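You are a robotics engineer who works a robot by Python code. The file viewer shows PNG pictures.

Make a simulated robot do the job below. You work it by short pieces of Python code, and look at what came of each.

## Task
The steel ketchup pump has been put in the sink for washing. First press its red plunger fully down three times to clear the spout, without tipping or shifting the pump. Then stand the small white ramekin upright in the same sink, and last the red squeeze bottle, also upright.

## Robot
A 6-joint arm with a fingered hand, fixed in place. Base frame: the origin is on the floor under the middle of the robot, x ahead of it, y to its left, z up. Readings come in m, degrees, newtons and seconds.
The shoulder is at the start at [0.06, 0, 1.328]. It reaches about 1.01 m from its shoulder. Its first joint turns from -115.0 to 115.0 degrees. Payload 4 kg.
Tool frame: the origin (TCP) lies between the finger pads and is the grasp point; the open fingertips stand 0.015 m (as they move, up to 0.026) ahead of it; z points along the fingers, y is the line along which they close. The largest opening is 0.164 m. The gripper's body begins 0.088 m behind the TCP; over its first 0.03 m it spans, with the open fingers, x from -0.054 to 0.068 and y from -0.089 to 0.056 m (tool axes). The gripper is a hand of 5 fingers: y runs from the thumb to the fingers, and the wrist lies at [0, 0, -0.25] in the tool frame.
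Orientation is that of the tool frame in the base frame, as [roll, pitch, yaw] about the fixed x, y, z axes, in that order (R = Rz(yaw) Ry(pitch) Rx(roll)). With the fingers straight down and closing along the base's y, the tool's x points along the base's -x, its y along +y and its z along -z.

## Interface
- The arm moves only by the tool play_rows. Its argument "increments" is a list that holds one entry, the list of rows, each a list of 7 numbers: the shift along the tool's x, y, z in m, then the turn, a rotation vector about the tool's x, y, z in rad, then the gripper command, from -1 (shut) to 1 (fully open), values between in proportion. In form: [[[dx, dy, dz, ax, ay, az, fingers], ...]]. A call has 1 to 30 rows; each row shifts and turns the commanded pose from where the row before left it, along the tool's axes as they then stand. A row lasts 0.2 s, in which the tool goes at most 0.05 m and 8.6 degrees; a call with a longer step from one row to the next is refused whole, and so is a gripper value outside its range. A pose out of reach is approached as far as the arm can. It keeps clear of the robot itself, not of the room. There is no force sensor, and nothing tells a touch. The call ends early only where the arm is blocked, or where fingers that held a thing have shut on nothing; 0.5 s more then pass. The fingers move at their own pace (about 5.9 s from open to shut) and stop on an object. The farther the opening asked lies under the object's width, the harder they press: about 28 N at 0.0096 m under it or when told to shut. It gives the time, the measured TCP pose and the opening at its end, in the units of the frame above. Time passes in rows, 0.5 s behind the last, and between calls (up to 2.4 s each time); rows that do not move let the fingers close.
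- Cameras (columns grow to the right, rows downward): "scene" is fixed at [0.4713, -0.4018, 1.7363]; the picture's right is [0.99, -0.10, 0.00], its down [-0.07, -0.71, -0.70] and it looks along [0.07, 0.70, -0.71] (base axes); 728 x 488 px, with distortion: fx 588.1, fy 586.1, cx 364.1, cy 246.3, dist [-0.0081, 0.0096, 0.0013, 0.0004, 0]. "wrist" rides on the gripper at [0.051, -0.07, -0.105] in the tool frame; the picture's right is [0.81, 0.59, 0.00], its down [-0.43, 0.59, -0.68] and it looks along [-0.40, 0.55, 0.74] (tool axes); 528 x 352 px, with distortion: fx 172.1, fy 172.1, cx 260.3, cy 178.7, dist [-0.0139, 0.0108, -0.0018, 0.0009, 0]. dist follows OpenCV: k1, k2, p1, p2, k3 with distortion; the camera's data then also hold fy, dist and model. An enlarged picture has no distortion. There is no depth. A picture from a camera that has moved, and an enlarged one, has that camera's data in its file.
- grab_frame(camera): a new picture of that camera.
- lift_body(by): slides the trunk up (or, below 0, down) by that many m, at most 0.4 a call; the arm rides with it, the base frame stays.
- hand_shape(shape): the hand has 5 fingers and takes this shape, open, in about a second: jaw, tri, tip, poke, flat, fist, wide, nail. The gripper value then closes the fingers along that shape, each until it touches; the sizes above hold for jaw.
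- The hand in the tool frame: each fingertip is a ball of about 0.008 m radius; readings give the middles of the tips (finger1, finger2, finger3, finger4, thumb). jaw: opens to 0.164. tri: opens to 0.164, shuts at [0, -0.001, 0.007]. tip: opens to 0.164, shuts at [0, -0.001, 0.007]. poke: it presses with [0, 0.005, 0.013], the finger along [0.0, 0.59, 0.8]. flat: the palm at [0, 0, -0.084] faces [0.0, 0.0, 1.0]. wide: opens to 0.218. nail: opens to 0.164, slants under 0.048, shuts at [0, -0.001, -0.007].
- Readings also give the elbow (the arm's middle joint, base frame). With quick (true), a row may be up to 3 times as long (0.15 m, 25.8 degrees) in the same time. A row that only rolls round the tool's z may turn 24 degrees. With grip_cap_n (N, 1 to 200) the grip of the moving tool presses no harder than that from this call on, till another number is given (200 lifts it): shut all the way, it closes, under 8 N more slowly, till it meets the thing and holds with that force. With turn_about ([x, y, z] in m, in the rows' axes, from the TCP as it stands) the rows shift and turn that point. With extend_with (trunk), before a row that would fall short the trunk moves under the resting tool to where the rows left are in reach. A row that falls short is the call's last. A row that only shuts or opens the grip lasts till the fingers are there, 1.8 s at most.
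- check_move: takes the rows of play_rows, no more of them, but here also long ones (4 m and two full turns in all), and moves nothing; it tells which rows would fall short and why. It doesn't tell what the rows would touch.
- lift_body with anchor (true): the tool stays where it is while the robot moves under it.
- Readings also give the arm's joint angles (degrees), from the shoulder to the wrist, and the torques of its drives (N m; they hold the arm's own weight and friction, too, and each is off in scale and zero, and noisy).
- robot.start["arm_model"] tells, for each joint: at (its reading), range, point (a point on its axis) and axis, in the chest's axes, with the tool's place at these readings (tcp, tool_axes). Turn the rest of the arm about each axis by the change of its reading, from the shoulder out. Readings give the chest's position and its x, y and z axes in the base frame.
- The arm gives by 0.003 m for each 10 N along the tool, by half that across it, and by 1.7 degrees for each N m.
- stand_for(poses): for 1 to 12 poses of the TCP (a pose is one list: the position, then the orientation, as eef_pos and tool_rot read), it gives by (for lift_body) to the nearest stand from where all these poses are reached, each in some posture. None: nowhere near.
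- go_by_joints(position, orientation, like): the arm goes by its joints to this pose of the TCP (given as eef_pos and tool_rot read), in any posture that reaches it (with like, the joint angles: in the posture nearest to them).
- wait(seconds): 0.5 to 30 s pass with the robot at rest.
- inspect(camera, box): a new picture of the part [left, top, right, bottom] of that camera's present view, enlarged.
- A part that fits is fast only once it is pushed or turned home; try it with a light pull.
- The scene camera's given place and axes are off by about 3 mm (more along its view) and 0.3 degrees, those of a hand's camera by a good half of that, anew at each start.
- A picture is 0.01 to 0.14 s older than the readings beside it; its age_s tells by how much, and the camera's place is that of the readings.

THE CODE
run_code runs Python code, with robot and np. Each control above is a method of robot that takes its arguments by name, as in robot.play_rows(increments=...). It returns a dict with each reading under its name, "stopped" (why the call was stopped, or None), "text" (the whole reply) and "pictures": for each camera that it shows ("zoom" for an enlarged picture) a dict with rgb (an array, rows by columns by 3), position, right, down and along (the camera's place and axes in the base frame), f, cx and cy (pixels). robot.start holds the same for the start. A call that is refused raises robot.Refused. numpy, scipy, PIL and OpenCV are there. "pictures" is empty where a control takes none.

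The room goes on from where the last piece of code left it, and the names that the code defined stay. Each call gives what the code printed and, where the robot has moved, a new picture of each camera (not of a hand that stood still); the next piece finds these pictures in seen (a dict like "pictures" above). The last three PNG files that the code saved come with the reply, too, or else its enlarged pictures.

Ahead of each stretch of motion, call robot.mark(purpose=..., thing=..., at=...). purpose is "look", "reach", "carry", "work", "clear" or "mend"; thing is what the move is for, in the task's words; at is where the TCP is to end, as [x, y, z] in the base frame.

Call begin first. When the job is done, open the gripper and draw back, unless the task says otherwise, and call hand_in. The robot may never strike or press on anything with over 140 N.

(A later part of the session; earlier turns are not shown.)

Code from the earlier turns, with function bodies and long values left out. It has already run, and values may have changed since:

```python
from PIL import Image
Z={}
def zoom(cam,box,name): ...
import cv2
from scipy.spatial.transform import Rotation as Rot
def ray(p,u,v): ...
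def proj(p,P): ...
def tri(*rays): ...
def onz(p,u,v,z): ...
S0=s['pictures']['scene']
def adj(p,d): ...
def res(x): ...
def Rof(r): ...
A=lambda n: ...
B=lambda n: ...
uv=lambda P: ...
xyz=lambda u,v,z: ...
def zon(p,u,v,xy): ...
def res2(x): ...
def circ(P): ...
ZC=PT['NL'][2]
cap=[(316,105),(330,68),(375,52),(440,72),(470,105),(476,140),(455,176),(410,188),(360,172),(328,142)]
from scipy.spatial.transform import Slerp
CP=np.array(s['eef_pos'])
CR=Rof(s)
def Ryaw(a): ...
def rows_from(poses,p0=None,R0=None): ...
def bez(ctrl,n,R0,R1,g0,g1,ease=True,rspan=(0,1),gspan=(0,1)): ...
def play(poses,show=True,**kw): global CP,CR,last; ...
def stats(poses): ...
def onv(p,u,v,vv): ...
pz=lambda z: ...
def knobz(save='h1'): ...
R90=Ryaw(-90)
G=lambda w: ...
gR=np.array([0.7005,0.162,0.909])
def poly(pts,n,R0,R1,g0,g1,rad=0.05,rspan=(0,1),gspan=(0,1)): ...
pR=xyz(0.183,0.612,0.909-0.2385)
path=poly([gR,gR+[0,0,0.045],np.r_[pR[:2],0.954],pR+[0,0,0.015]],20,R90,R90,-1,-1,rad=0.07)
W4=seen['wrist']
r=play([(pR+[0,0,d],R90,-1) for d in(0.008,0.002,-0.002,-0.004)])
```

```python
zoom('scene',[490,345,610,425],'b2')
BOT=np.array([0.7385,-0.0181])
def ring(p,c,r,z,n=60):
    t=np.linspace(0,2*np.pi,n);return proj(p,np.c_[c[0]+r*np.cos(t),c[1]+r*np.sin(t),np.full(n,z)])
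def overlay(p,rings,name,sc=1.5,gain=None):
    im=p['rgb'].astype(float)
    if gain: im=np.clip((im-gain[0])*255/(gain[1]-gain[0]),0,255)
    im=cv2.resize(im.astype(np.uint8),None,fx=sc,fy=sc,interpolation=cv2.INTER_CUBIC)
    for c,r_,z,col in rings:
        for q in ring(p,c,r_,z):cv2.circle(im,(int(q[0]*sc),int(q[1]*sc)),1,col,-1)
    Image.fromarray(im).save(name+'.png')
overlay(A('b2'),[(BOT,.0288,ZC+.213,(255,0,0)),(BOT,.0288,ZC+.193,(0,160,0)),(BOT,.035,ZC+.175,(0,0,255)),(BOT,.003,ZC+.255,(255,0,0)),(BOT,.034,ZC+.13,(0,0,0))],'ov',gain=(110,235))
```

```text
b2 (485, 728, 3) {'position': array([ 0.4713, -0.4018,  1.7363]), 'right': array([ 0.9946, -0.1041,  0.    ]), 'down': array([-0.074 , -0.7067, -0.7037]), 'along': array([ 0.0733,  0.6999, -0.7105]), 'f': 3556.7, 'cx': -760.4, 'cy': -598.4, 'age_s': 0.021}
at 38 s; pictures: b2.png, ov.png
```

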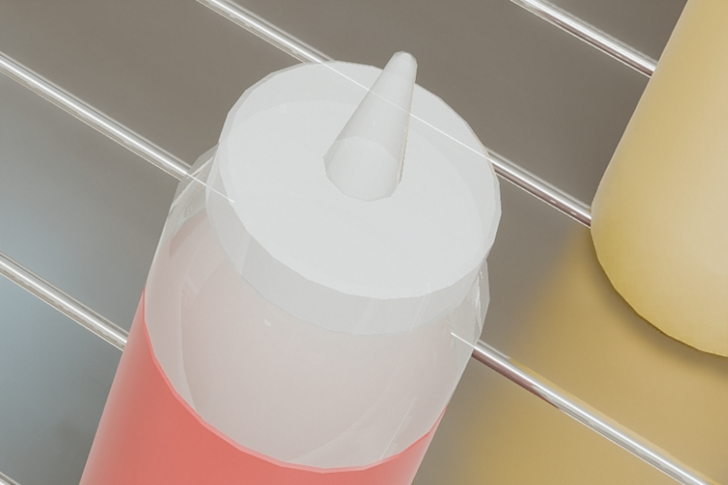

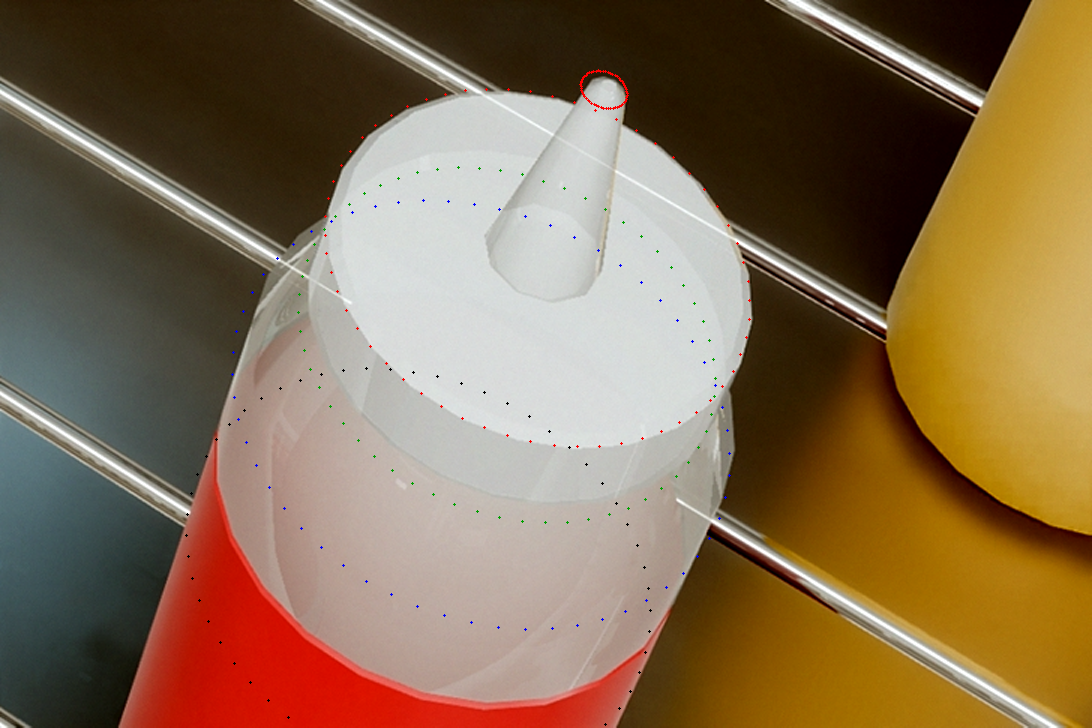

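```python
go=G(0.098)
hB=np.r_[BOT+[0.001,0],1.135]
p1=np.r_[CP[:2],0.80]
rel=[(CP.copy(),R90,go)]
path=poly([CP,np.r_[CP[:2],0.96],xyz(0.40,0.548,1.17),np.r_[hB[:2],1.17],hB],22,R90,R90,go,go,rad=0.05)
stats(path)
for q,_,_ in path:print(uv(q),round(np.linalg.norm(q[:2]-BOT),3))
c=robot.check_move(increments=[rows_from(rel+path)])['text'];print(c)
assert 'every row is in reach' in c
robot.mark(purpose='clear',thing='small white ramekin',at=[float(x) for x in CP])
r=play(rel);print(r['fingertips'])
zoom('wrist',[170,80,350,230],'g2')
```

```text
22 max step 0.045276853968424985 6.36110936292703e-15
[0.183  0.612  0.6814] 0.367
[0.183  0.612  0.7019] 0.367
[0.183  0.612  0.7273] 0.367
[0.183  0.612  0.7571] 0.367
[0.183  0.612  0.7908] 0.367
[0.183  0.612  0.8278] 0.367
[0.183  0.612  0.8676] 0.367
[0.183  0.612  0.9095] 0.367
[0.1903 0.6098 0.9522] 0.359
[0.2136 0.603  0.9894] 0.335
[0.2453 0.5936 1.0203] 0.302
[0.2772 0.5842 1.0511] 0.268
[0.3086 0.575  1.0815] 0.236
[0.3393 0.5659 1.1112] 0.204
[0.3688 0.5572 1.1397] 0.173
[0.4011 0.5478 1.1606] 0.139
[0.4356 0.5381 1.1694] 0.103
[0.468 0.529 1.17 ] 0.07
[0.4967 0.521  1.1697] 0.04
[0.5204 0.5144 1.164 ] 0.015
[0.5338 0.5106 1.1497] 0.002
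[0.5357 0.5101 1.135 ] 0.001
every row is in reach
fingertips at the last pose, as now bent (base frame): [[0.727, 0.021, 1.129], [0.775, 0.006, 1.129], [0.774, -0.044, 1.129], [0.727, -0.058, 1.129], [0.702, -0.019, 1.129]]
cmd [0.5621 0.3033 0.6665] meas [0.5606, 0.3029, 0.6676] d [-0.0015 -0.0004  0.0011] rot [-179.8, -0.1, 90.3] gap 0.0976 stop None
  q [-31.0, 96.6, 0.0, 53.2, 0.5, 30.4, 30.2] tau [0.05, -20.04, 0.02, -5.27, -0.06, -0.07, 0.15]
[[0.0547, -0.0178, 0.0061], [0.0337, 0.0459, 0.0062], [-0.0339, 0.0474, 0.0071], [-0.0539, -0.0183, 0.0061], [0.0, -0.0558, 0.0053]]
g2 (354, 528, 3) {'position': array([0.4904, 0.3532, 0.7732]), 'right': array([ 0.5829,  0.8125, -0.0043]), 'down': array([ 0.6024, -0.4286,  0.6734]), 'along': array([ 0.5453, -0.395 , -0.7393]), 'f': 405.0, 'cx': 264.9, 'cy': 232.4, 'age_s': 0.044}
at 40 s; pictures: scene, wrist, g2.png
```

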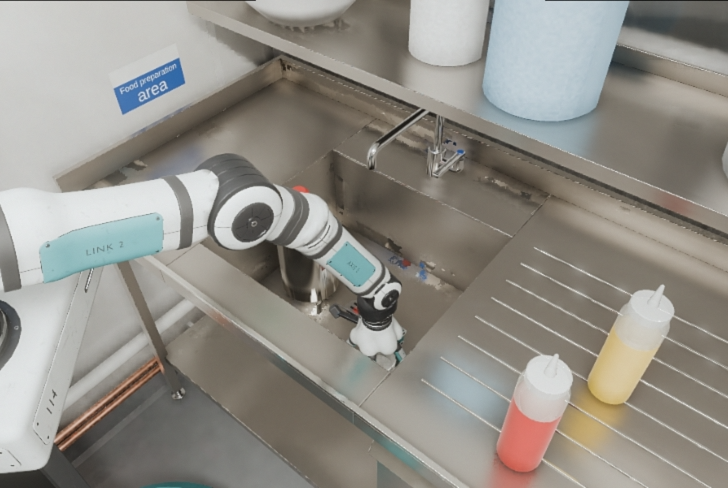

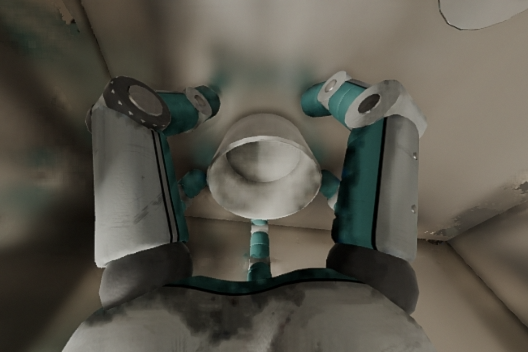

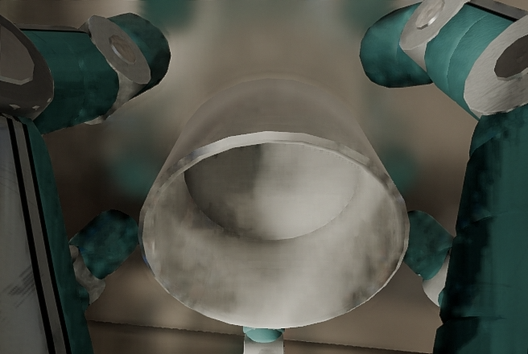

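```python
rr=[(141,222),(160,171),(215,140),(275,132),(340,145),(392,180),(409,230),(380,292),(320,322),(275,328),(210,315),(160,277)]
for z in(.684,.687,.69):
    c=circ([onz(Z['g2'],*q,z) for q in rr]);print(z,c,uv(np.r_[c[0],z]))
robot.mark(purpose='reach',thing='red squeeze bottle',at=[float(hB[0]),float(hB[1]),1.135])
r=play(path)
zoom('wrist',[185,70,335,210],'g2')
zoom('scene',[480,250,640,440],'g1')
zoom('scene',[320,290,460,390],'g3')
```

```text
0.684 (array([0.5642, 0.3035]), np.float64(0.041), np.float64(0.0006)) [0.1843 0.6136 0.684 ]
0.687 (array([0.5617, 0.3052]), np.float64(0.0396), np.float64(0.0006)) [0.1814 0.613  0.687 ]
0.69 (array([0.5592, 0.3069]), np.float64(0.0382), np.float64(0.0006)) [0.1785 0.6124 0.69  ]
cmd [ 0.7395 -0.0181  1.135 ] meas [0.7397, -0.021, 1.1347] d [ 0.0002 -0.0029 -0.0003] rot [-179.7, -0.2, 90.4] gap 0.0976 stop None
  q [2.0, 50.4, 0.0, 64.7, 0.1, 65.1, -2.4] tau [-0.37, -20.63, 0.22, -7.57, -0.03, -0.16, 0.19]
g2 (354, 528, 3) {'position': array([0.6699, 0.0275, 1.239 ]), 'right': array([ 0.5828,  0.8126, -0.0017]), 'down': array([ 0.6017, -0.4301,  0.673 ]), 'along': array([ 0.5462, -0.3933, -0.7396]), 'f': 434.3, 'cx': 264.9, 'cy': 274.5, 'age_s': 0.046}
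g1 (485, 728, 3) {'position': array([ 0.4713, -0.4018,  1.7363]), 'right': array([ 0.9946, -0.1041,  0.    ]), 'down': array([-0.074 , -0.7067, -0.7037]), 'along': array([ 0.0733,  0.6999, -0.7105]), 'f': 1496.3, 'cx': -134.7, 'cy': -9.0, 'age_s': 0.018}
g3 (485, 728, 3) {'position': array([ 0.4713, -0.4018,  1.7363]), 'right': array([ 0.9946, -0.1041,  0.    ]), 'down': array([-0.074 , -0.7067, -0.7037]), 'along': array([ 0.0733,  0.6999, -0.7105]), 'f': 2845.3, 'cx': 238.7, 'cy': -212.0, 'age_s': 0.018}
at 45 s; pictures: scene, wrist, g2.png, g1.png, g3.png
```

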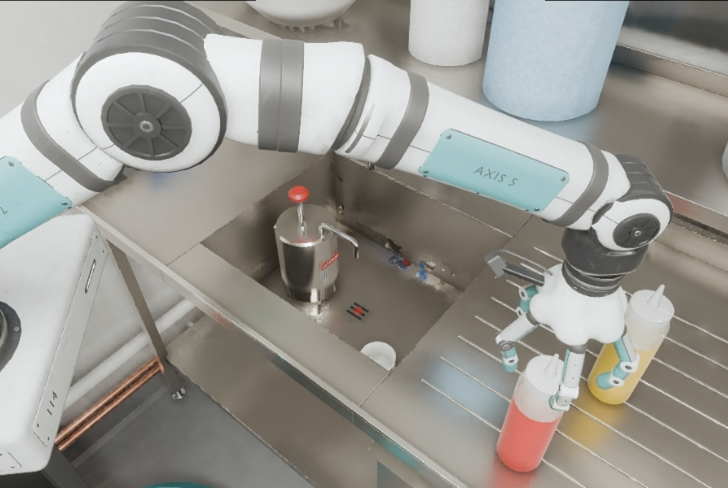

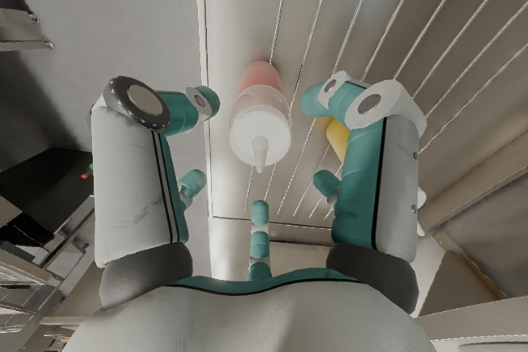

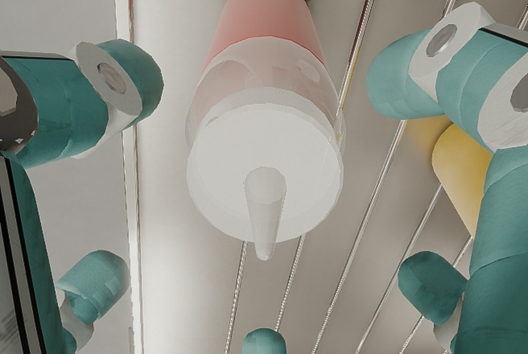

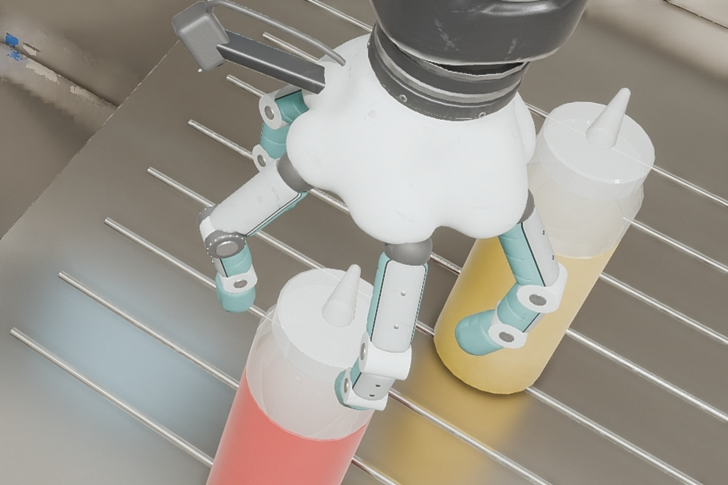

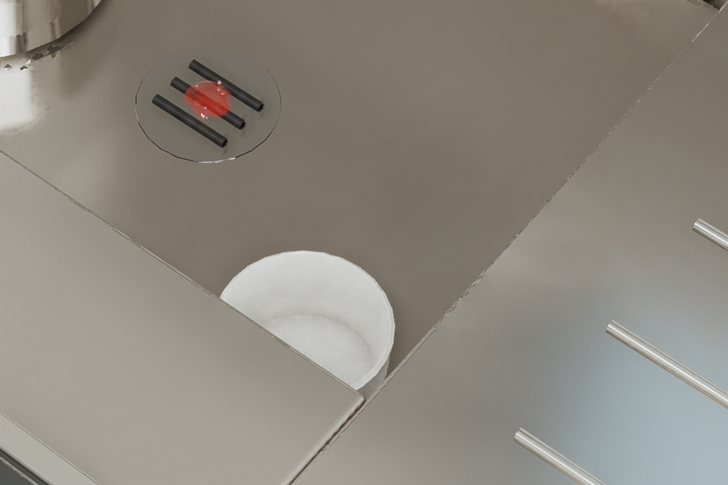

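```python
print('tip',tri(ray(Z['g2'],264,256),ray(A('b2'),403,58)),'cap',tri(ray(Z['g2'],265.5,186),ray(A('b2'),363,170)))
capw=[(187,175),(200,132),(230,110),(266,103),(305,112),(333,138),(344,178),(325,218),(285,241),(245,241),(205,215)]
for z in(1.091,1.094,1.097):print(z,circ([onz(Z['g2'],*q,z) for q in capw]),circ([onz(A('bot'),*q,z) for q in cap]))
c=circ([onz(A('g3'),*q,.687) for q in[(221,297),(250,265),(302,250),(355,266),(388,300),(395,335),(380,370)]]);print('ramekin',c,uv(np.r_[c[0],.687]))
gB=np.array([0.7388,-0.0165,1.060])
R55=Ryaw(-55)
pB=xyz(0.185,0.725,1.060-0.240)
carry=poly([gB,gB+[0,0,0.04],xyz(0.19,0.66,1.10),pB+[0,0,0.10],pB+[0,0,0.012]],28,R90,R55,-1,-1,rad=0.06,rspan=(0.04,0.62))
stats(carry)
for q,Q,_ in carry:print(uv(q),uv(q+Q@[.051,-.07,-.105]))
print(robot.check_move(increments=[rows_from([(gB,R90,-1)]+carry+[(pB-[0,0,.005],R55,-1)])])['text'])
```

```text
tip (array([ 0.7365, -0.0207,  1.1408]), [0.0002, 0.0002]) cap (array([ 0.7373, -0.0207,  1.1003]), [0.0002, 0.0002])
1.091 (array([ 0.7398, -0.0227]), np.float64(0.0301), np.float64(0.0003)) (array([ 0.7402, -0.0163]), np.float64(0.0289), np.float64(0.0002))
1.094 (array([ 0.7384, -0.0217]), np.float64(0.0295), np.float64(0.0003)) (array([ 0.7389, -0.0181]), np.float64(0.0287), np.float64(0.0002))
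1.097 (array([ 0.737 , -0.0206]), np.float64(0.0288), np.float64(0.0003)) (array([ 0.7377, -0.0199]), np.float64(0.0286), np.float64(0.0002))
ramekin (array([0.5632, 0.3038]), np.float64(0.0397), np.float64(0.0003)) [0.1835 0.6131 0.687 ]
28 max step 0.06524332881718299 2.852029820548907
[0.5337 0.5109 1.0698] [0.4481 0.4975 1.1748]
[0.5295 0.5127 1.0817] [0.444  0.4993 1.1867]
[0.5188 0.5174 1.0919] [0.4335 0.5023 1.1969]
[0.503  0.5242 1.0978] [0.4182 0.5066 1.2028]
[0.4843 0.5323 1.0999] [0.4001 0.512  1.2049]
[0.4635 0.5414 1.1   ] [0.3801 0.518  1.205 ]
[0.441  0.5511 1.1   ] [0.3586 0.5245 1.205 ]
[0.417  0.5615 1.1   ] [0.3358 0.5315 1.205 ]
[0.3917 0.5725 1.1   ] [0.3119 0.5389 1.205 ]
[0.3653 0.5839 1.1   ] [0.2871 0.5467 1.205 ]
[0.3381 0.5958 1.1   ] [0.2618 0.5548 1.205 ]
[0.3102 0.6078 1.1   ] [0.236  0.5632 1.205 ]
[0.2819 0.6201 1.1   ] [0.21   0.5719 1.205 ]
[0.2534 0.6325 1.1   ] [0.184  0.5807 1.205 ]
[0.2254 0.6454 1.0978] [0.1586 0.5903 1.2028]
[0.2021 0.6601 1.0846] [0.1381 0.6018 1.1896]
[0.1904 0.6737 1.0604] [0.128  0.6136 1.1654]
[0.1881 0.6843 1.0328] [0.1258 0.6242 1.1378]
[0.1874 0.694  1.0058] [0.125  0.6339 1.1108]
[0.1867 0.7034 0.9799] [0.1243 0.6433 1.0849]
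[0.186  0.7116 0.9551] [0.1237 0.6515 1.0601]
[0.1856 0.7175 0.9313] [0.1232 0.6575 1.0363]
[0.1853 0.7215 0.909 ] [0.1229 0.6614 1.014 ]
[0.1851 0.7238 0.8885] [0.1227 0.6638 0.9935]
[0.185  0.7248 0.8703] [0.1226 0.6648 0.9753]
[0.185  0.725  0.8547] [0.1226 0.6649 0.9597]
[0.185  0.725  0.8418] [0.1226 0.6649 0.9468]
[0.185 0.725 0.832] [0.1226 0.6649 0.937 ]
every row is in reach
fingertips at the last pose, as now bent (base frame): [[0.596, 0.415, 0.81], [0.66, 0.435, 0.81], [0.7, 0.38, 0.809], [0.658, 0.326, 0.81], [0.595, 0.348, 0.81]]
at 45 s; pictures: scene, wrist
```

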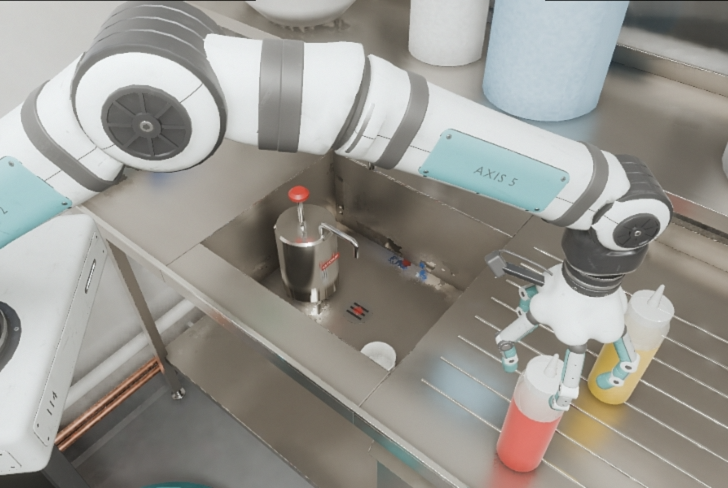

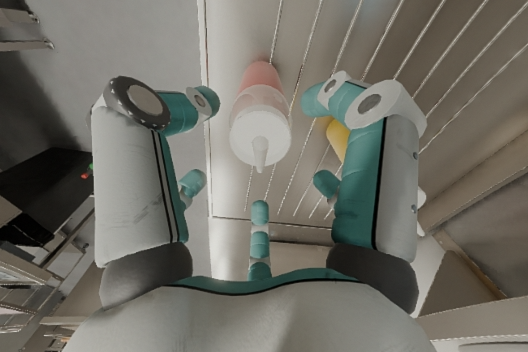

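```python
gB=np.array([0.7377,-0.0185,1.0625])
path=bez([CP,gB],6,R90,R90,G(0.09),G(0.09))+[(gB,R90,-1)]
robot.mark(purpose='reach',thing='red squeeze bottle',at=[float(x) for x in gB])
r=play(path,grip_cap_n=18);print(r['fingertips'],r['t'])
zB=r['eef_pos'][2]
zoom('wrist',[140,110,380,320],'gb0')
zoom('scene',[470,290,640,480],'g1')
```

```text
cmd [ 0.7377 -0.0185  1.0625] meas [0.7384, -0.0194, 1.0615] d [ 0.0007 -0.0009 -0.001 ] rot [-179.6, -0.1, 90.4] gap 0.0614 stop None
  q [1.8, 55.5, 0.0, 66.7, 0.1, 58.0, -2.3] tau [0.21, -20.7, -0.04, -6.84, -0.05, -0.06, 0.21]
[[0.0342, -0.0107, 0.0056], [0.0233, 0.0312, 0.0053], [-0.0246, 0.034, 0.0062], [-0.0359, -0.0117, 0.0051], [-0.0004, -0.0344, 0.0052]] 48.2
gb0 (354, 528, 3) {'position': array([0.666 , 0.0299, 1.1664]), 'right': array([ 0.5826,  0.8127, -0.0021]), 'down': array([ 0.6017, -0.4296,  0.6734]), 'along': array([ 0.5464, -0.3935, -0.7393]), 'f': 288.5, 'cx': 264.8, 'cy': 115.2, 'age_s': 0.018}
g1 (485, 728, 3) {'position': array([ 0.4713, -0.4018,  1.7363]), 'right': array([ 0.9946, -0.1041,  0.    ]), 'down': array([-0.074 , -0.7067, -0.7037]), 'along': array([ 0.0733,  0.6999, -0.7105]), 'f': 1497.0, 'cx': -122.2, 'cy': -111.4, 'age_s': 0.024}
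at 48 s; pictures: scene, wrist, gb0.png, g1.png
```

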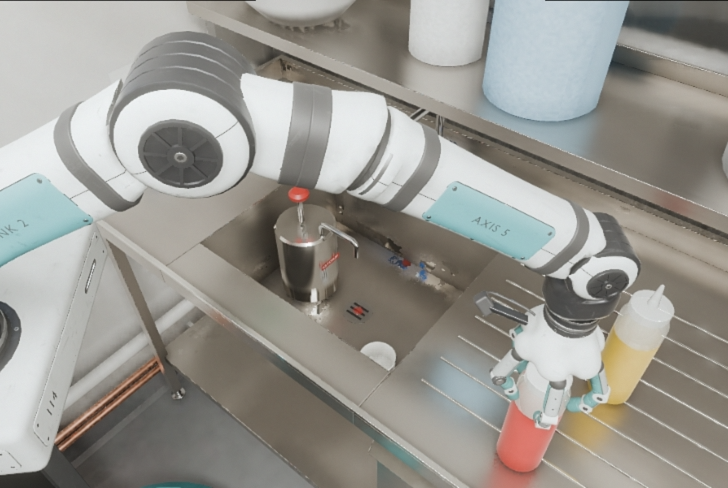

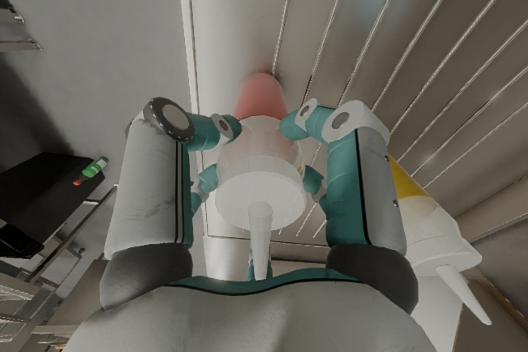

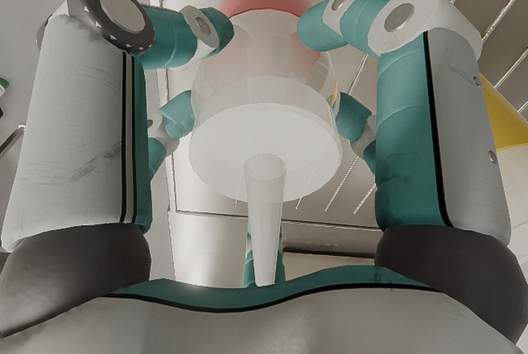

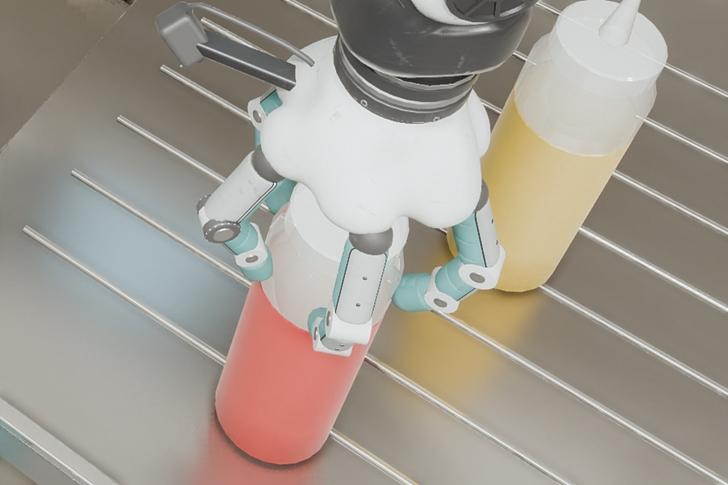

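```python
pB=xyz(0.185,0.728,gB[2]-0.240)
carry=poly([gB,gB+[0,0,0.04],xyz(0.19,0.66,gB[2]+.04),pB+[0,0,0.10],pB+[0,0,0.012]],28,R90,R55,-1,-1,rad=0.06,rspan=(0.04,0.62))
robot.mark(purpose='carry',thing='red squeeze bottle',at=[float(x) for x in pB])
r=play(carry[:3]);print(r['fingertips'])
zoom('wrist',[140,110,380,320],'gb1')
zoom('scene',[470,290,640,480],'g1')
```

```text
cmd [ 0.7316 -0.0029  1.0945] meas [0.7308, -0.0048, 1.0926] d [-0.0008 -0.0019 -0.0019] rot [-179.5, 0.0, 91.3] gap 0.0614 stop None
  q [0.5, 51.7, 0.0, 68.7, 0.1, 59.9, -1.8] tau [0.76, -23.67, 0.16, -9.71, 0.03, 0.06, 0.1]
[[0.0342, -0.0107, 0.0056], [0.0233, 0.0312, 0.0053], [-0.0246, 0.034, 0.0062], [-0.0359, -0.0117, 0.0051], [-0.0004, -0.0344, 0.0052]]
gb1 (354, 528, 3) {'position': array([0.66  , 0.0456, 1.1978]), 'right': array([ 0.5693,  0.8222, -0.0034]), 'down': array([ 0.6102, -0.4198,  0.6719]), 'along': array([ 0.5509, -0.3845, -0.7407]), 'f': 288.5, 'cx': 264.8, 'cy': 115.2, 'age_s': 0.032}
g1 (485, 728, 3) {'position': array([ 0.4713, -0.4018,  1.7363]), 'right': array([ 0.9946, -0.1041,  0.    ]), 'down': array([-0.074 , -0.7067, -0.7037]), 'along': array([ 0.0733,  0.6999, -0.7105]), 'f': 1497.0, 'cx': -122.2, 'cy': -111.4, 'age_s': 0.038}
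at 49 s; pictures: scene, wrist, gb1.png, g1.png
```

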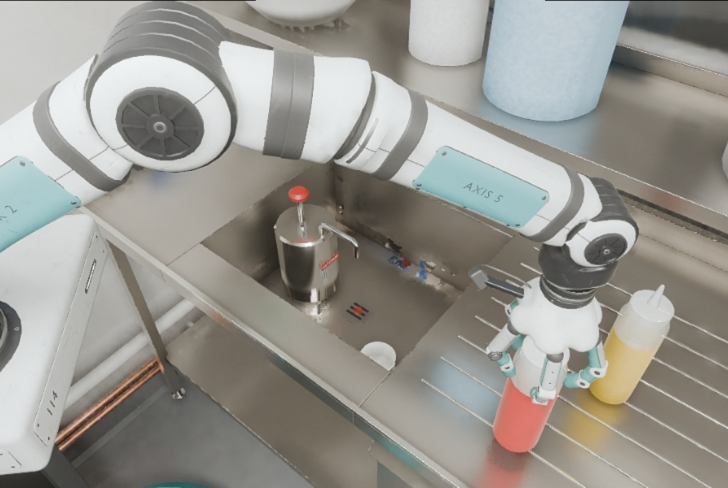

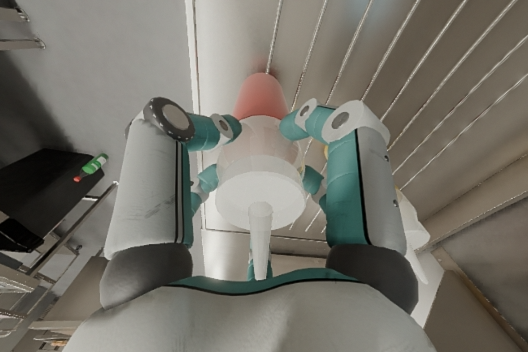

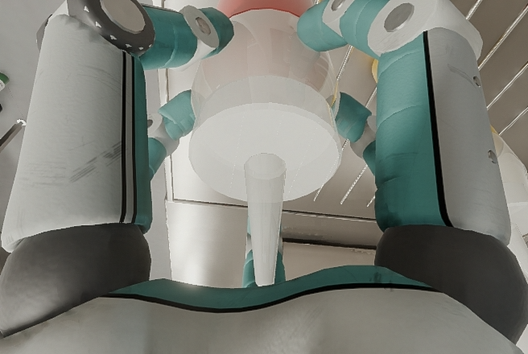

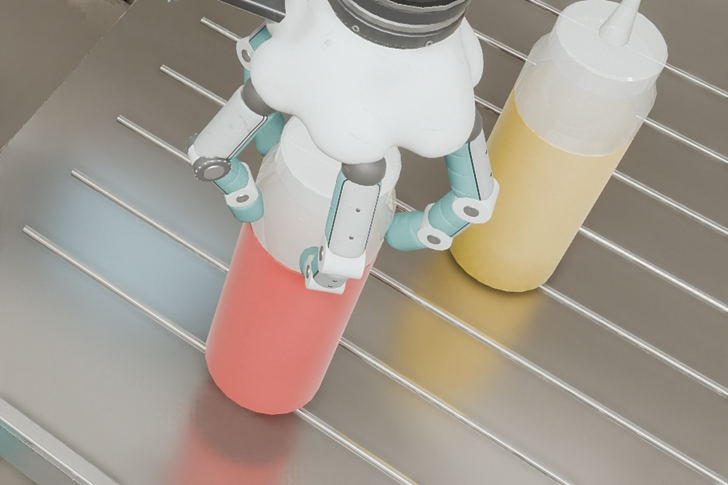

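```python
pB=xyz(0.185,0.725,gB[2]-0.240)
carry=poly([CP,xyz(0.49,0.525,gB[2]+.04),xyz(0.19,0.65,gB[2]+.04),xyz(0.186,0.695,0.93),pB+[0,0,0.055],pB+[0,0,0.014]],26,CR,R55,-1,-1,rad=0.06,rspan=(0,0.62))
stats(carry);print(np.array([uv(q) for q,_,_ in carry[10:]]))
c=robot.check_move(increments=[rows_from(carry)])['text'];print(c);assert 'every row is in reach' in c
robot.mark(purpose='carry',thing='red squeeze bottle',at=[float(x) for x in pB])
r=play(carry);print(r['fingertips'],r['chest position'])
zoom('wrist',[140,110,380,320],'gb1')
zoom('scene',[330,200,510,380],'g1')
```

```text
26 max step 0.03126744704864136 2.782115490900214
[[0.2928 0.6071 1.1025]
 [0.2642 0.6191 1.1025]
 [0.2354 0.6312 1.102 ]
 [0.209  0.6445 1.0927]
 [0.1928 0.657  1.07  ]
 [0.1886 0.666  1.0413]
 [0.1879 0.6734 1.0127]
 [0.1873 0.6806 0.985 ]
 [0.1867 0.6881 0.9589]
 [0.1861 0.6962 0.9347]
 [0.1857 0.7053 0.9129]
 [0.1853 0.715  0.8937]
 [0.1851 0.721  0.8757]
 [0.185  0.7239 0.8597]
 [0.185  0.7249 0.8465]
 [0.185  0.725  0.8365]]
every row is in reach
fingertips at the last pose, as now bent (base frame): [[0.613, 0.403, 0.831], [0.655, 0.418, 0.831], [0.684, 0.381, 0.831], [0.653, 0.344, 0.831], [0.613, 0.361, 0.831]]
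cmd [0.6435 0.3818 0.8365] meas [0.6411, 0.3812, 0.837] d [-0.0024 -0.0006  0.0005] rot [-179.8, -0.2, 125.0] gap 0.0614 stop None
  q [-33.0, 85.7, 0.0, 43.6, 0.3, 50.7, -2.2] tau [0.41, -25.56, 0.19, -8.13, 0.03, -0.1, 0.1]
[[0.0342, -0.0107, 0.0056], [0.0233, 0.0312, 0.0053], [-0.0246, 0.034, 0.0062], [-0.0358, -0.0107, 0.0068], [-0.0004, -0.0344, 0.0052]] [0.004, 0.0037, 1.328]
gb1 (354, 528, 3) {'position': array([0.5547, 0.381 , 0.9417]), 'right': array([0.0187, 0.9998, 0.0009]), 'down': array([ 0.7386, -0.0145,  0.674 ]), 'along': array([ 0.6739, -0.0119, -0.7387]), 'f': 288.5, 'cx': 264.8, 'cy': 115.2, 'age_s': 0.032}
g1 (485, 728, 3) {'position': array([ 0.4713, -0.4018,  1.7363]), 'right': array([ 0.9946, -0.1041,  0.    ]), 'down': array([-0.074 , -0.7067, -0.7037]), 'along': array([ 0.0733,  0.6999, -0.7105]), 'f': 1580.0, 'cx': 213.6, 'cy': 125.0, 'age_s': 0.038}
at 55 s; pictures: scene, wrist, gb1.png, g1.png
```

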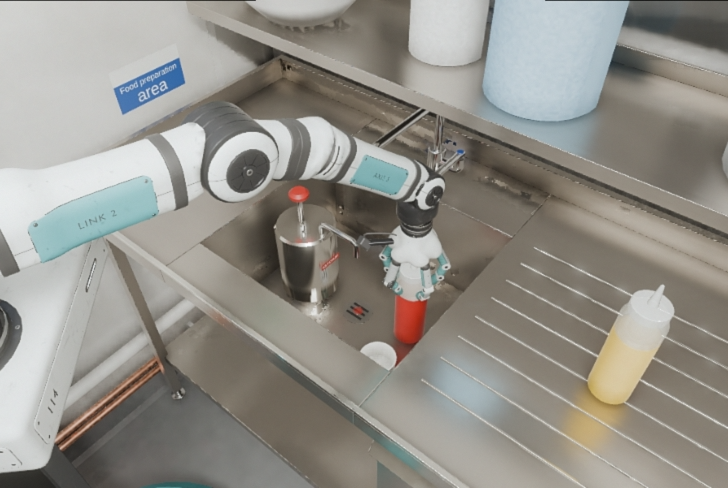

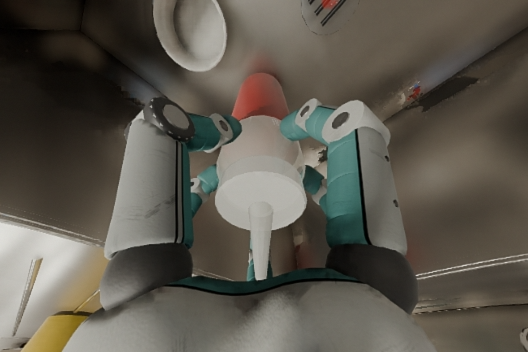

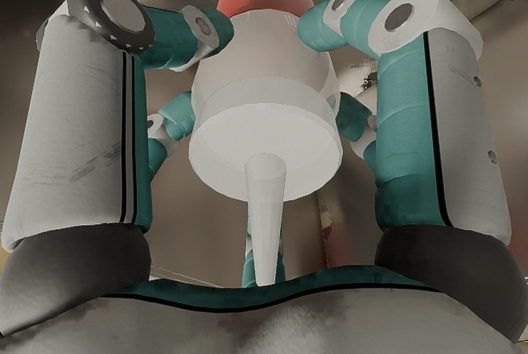

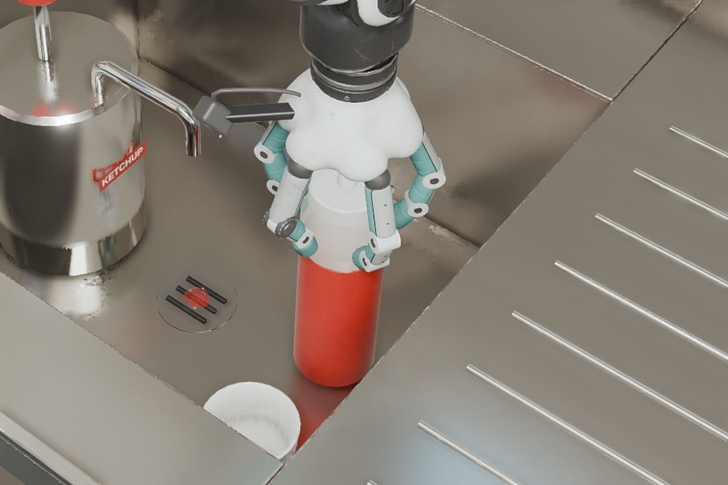

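```python
r=play([(pB+[0,0,d],R55,-1) for d in(0.008,0.002,-0.002,-0.004)]);print(r['fingertips'],r['chest position'])
zoom('scene',[330,200,510,380],'g1')
```

```text
cmd [0.6435 0.3818 0.8185] meas [0.6433, 0.3811, 0.8237] d [-0.0002 -0.0007  0.0052] rot [-179.9, -0.2, 125.0] gap 0.0617 stop None
  q [-33.1, 88.6, 0.0, 40.3, 0.3, 51.0, -2.0] tau [1.18, -21.77, 0.35, -7.27, -0.18, -0.33, 0.11]
[[0.0342, -0.0107, 0.0056], [0.0233, 0.0312, 0.0053], [-0.0246, 0.034, 0.0062], [-0.0358, -0.0107, 0.0068], [-0.0004, -0.0344, 0.0052]] [0.0025, 0.0039, 1.3279]
g1 (485, 728, 3) {'position': array([ 0.4713, -0.4018,  1.7363]), 'right': array([ 0.9946, -0.1041,  0.    ]), 'down': array([-0.074 , -0.7067, -0.7037]), 'along': array([ 0.0733,  0.6999, -0.7105]), 'f': 1580.0, 'cx': 213.6, 'cy': 125.0, 'age_s': 0.035}
at 56 s; pictures: scene, wrist, g1.png
```

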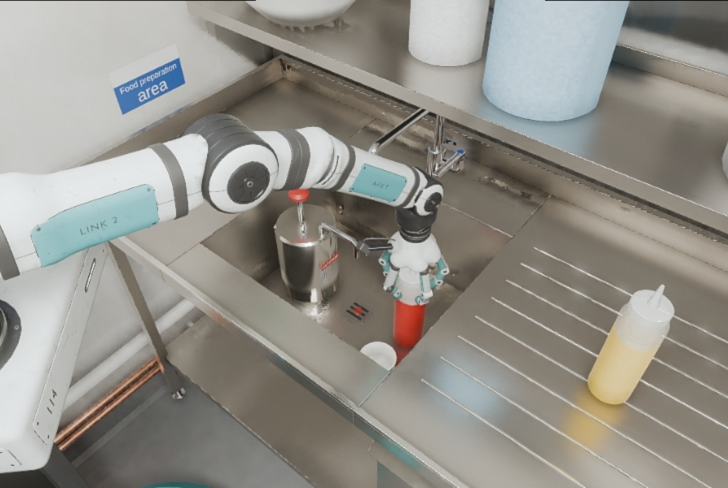

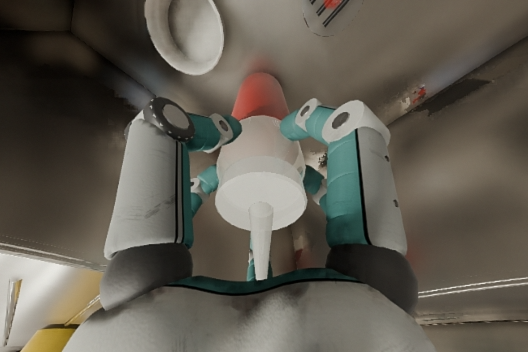

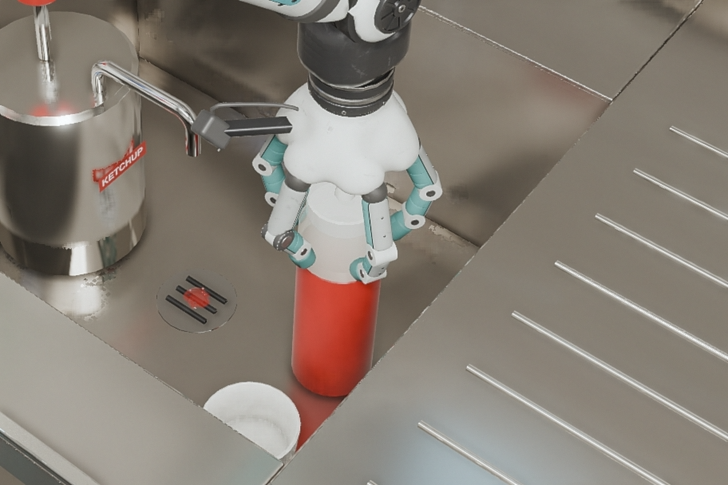

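```python
p_=CP+[0,0,0.002];go=G(0.104)
end=xyz(0.17,0.54,1.10)
robot.mark(purpose='clear',thing='red squeeze bottle',at=[float(x) for x in end])
out=poly([p_,xyz(.185,.725,.885),xyz(.185,.703,.935),end],14,R55,R55,go,1,rad=0.03,gspan=(0.25,0.4))
print(np.array([np.r_[uv(q),g] for q,_,g in out]))
path=[(p_,R55,G(0.068)),(p_,R55,go)]+out;stats(path)
c=robot.check_move(increments=[rows_from(path)])['text'];assert 'every row is in reach' in c,c
r=play(path)
zoom('scene',[250,170,490,390],'g1')
zoom('wrist',[130,40,430,280],'g2')
```

```text
[[0.185  0.725  0.8326 0.2683]
 [0.185  0.725  0.8506 0.2683]
 [0.185  0.7239 0.8736 0.2683]
 [0.185  0.7179 0.8999 0.2683]
 [0.1848 0.7052 0.9269 0.5829]
 [0.1834 0.6858 0.9523 1.    ]
 [0.1813 0.6628 0.9757 1.    ]
 [0.1792 0.6396 0.9991 1.    ]
 [0.1771 0.6172 1.0218 1.    ]
 [0.1752 0.5962 1.0431 1.    ]
 [0.1734 0.5773 1.0623 1.    ]
 [0.1719 0.5611 1.0786 1.    ]
 [0.1708 0.5485 1.0914 1.    ]
 [0.17   0.54   1.1    1.    ]]
16 max step 0.032966731294018566 0.0
cmd [0.502  0.2616 1.1   ] meas [0.4998, 0.2591, 1.1025] d [-0.0022 -0.0025  0.0025] rot [-179.9, -0.2, 125.0] gap 0.1641 stop None
  q [-30.3, 28.4, 0.0, 108.1, 0.3, 43.4, -4.9] tau [-0.25, -14.92, 0.27, -6.19, 0.01, 0.03, 0.1]
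g1 (485, 728, 3) {'position': array([ 0.4713, -0.4018,  1.7363]), 'right': array([ 0.9946, -0.1041,  0.    ]), 'down': array([-0.074 , -0.7067, -0.7037]), 'along': array([ 0.0733,  0.6999, -0.7105]), 'f': 1292.8, 'cx': 350.9, 'cy': 168.4, 'age_s': 0.02}
g2 (354, 528, 3) {'position': array([0.414 , 0.2612, 1.2064]), 'right': array([0.018 , 0.9998, 0.0023]), 'down': array([ 0.7376, -0.0148,  0.6751]), 'along': array([ 0.675 , -0.0105, -0.7377]), 'f': 252.9, 'cx': 235.7, 'cy': 203.7, 'age_s': 0.048}
at 61 s; pictures: scene, wrist, g1.png, g2.png
```

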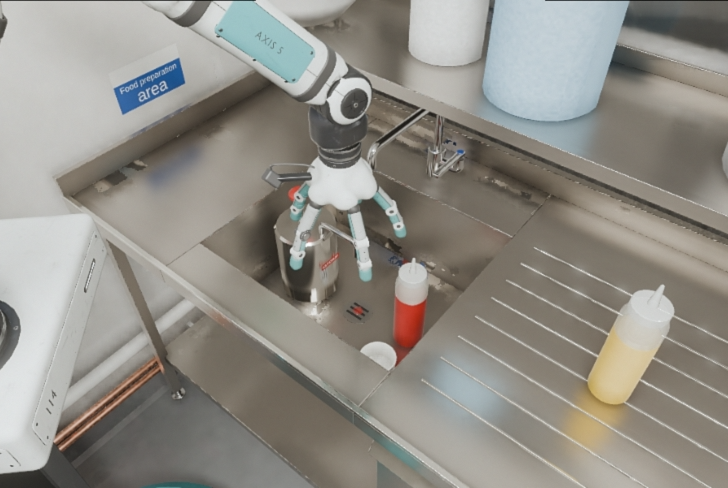

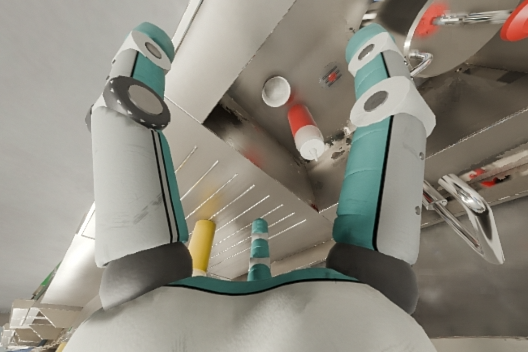

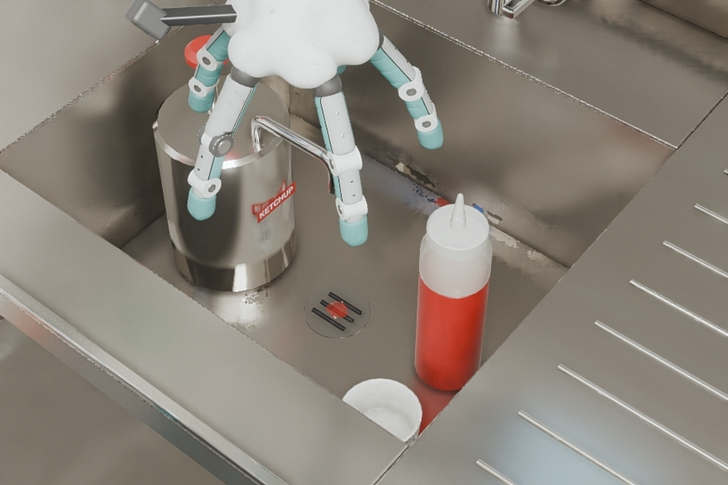

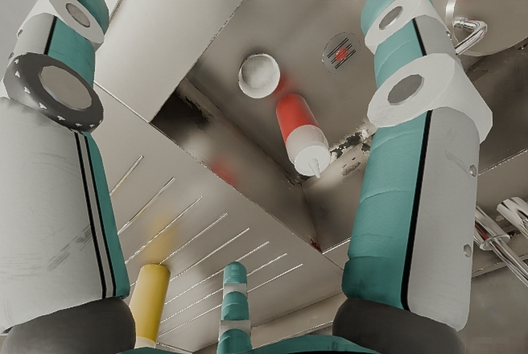

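```python
print('tip',tri(ray(A('g1'),460,196),ray(Z['g2'],318,177)))
print('base',circ([onz(A('g1'),*q,.644) for q in[(415,364),(421,379),(435,388),(448,391),(462,388)]]))
a_=S0['rgb'].astype(float);b_=seen['scene']['rgb'].astype(float)
Image.fromarray(np.clip(np.abs(a_-b_)*4,0,255).astype(np.uint8)).save('diff.png')
```

```text
tip (array([0.6421, 0.3808, 0.9003]), [0.0003, 0.0003])
base (array([0.6424, 0.3843]), np.float64(0.0329), np.float64(0.0003))
at 61 s; pictures: diff.png
```

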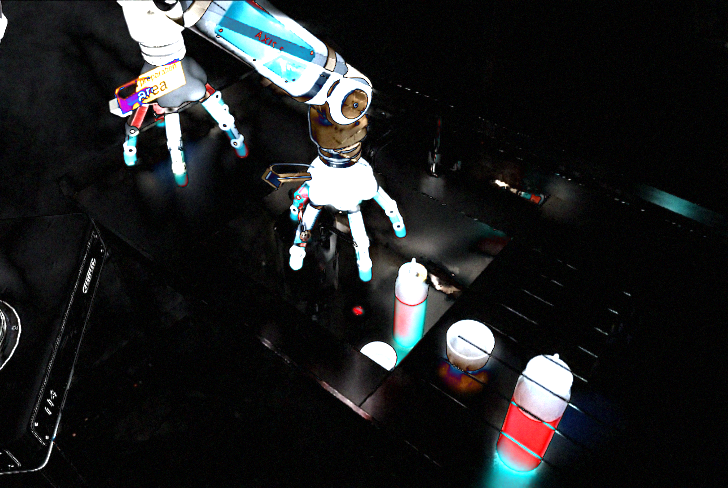

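Request:
hand_in()

```text
Handed in.
```

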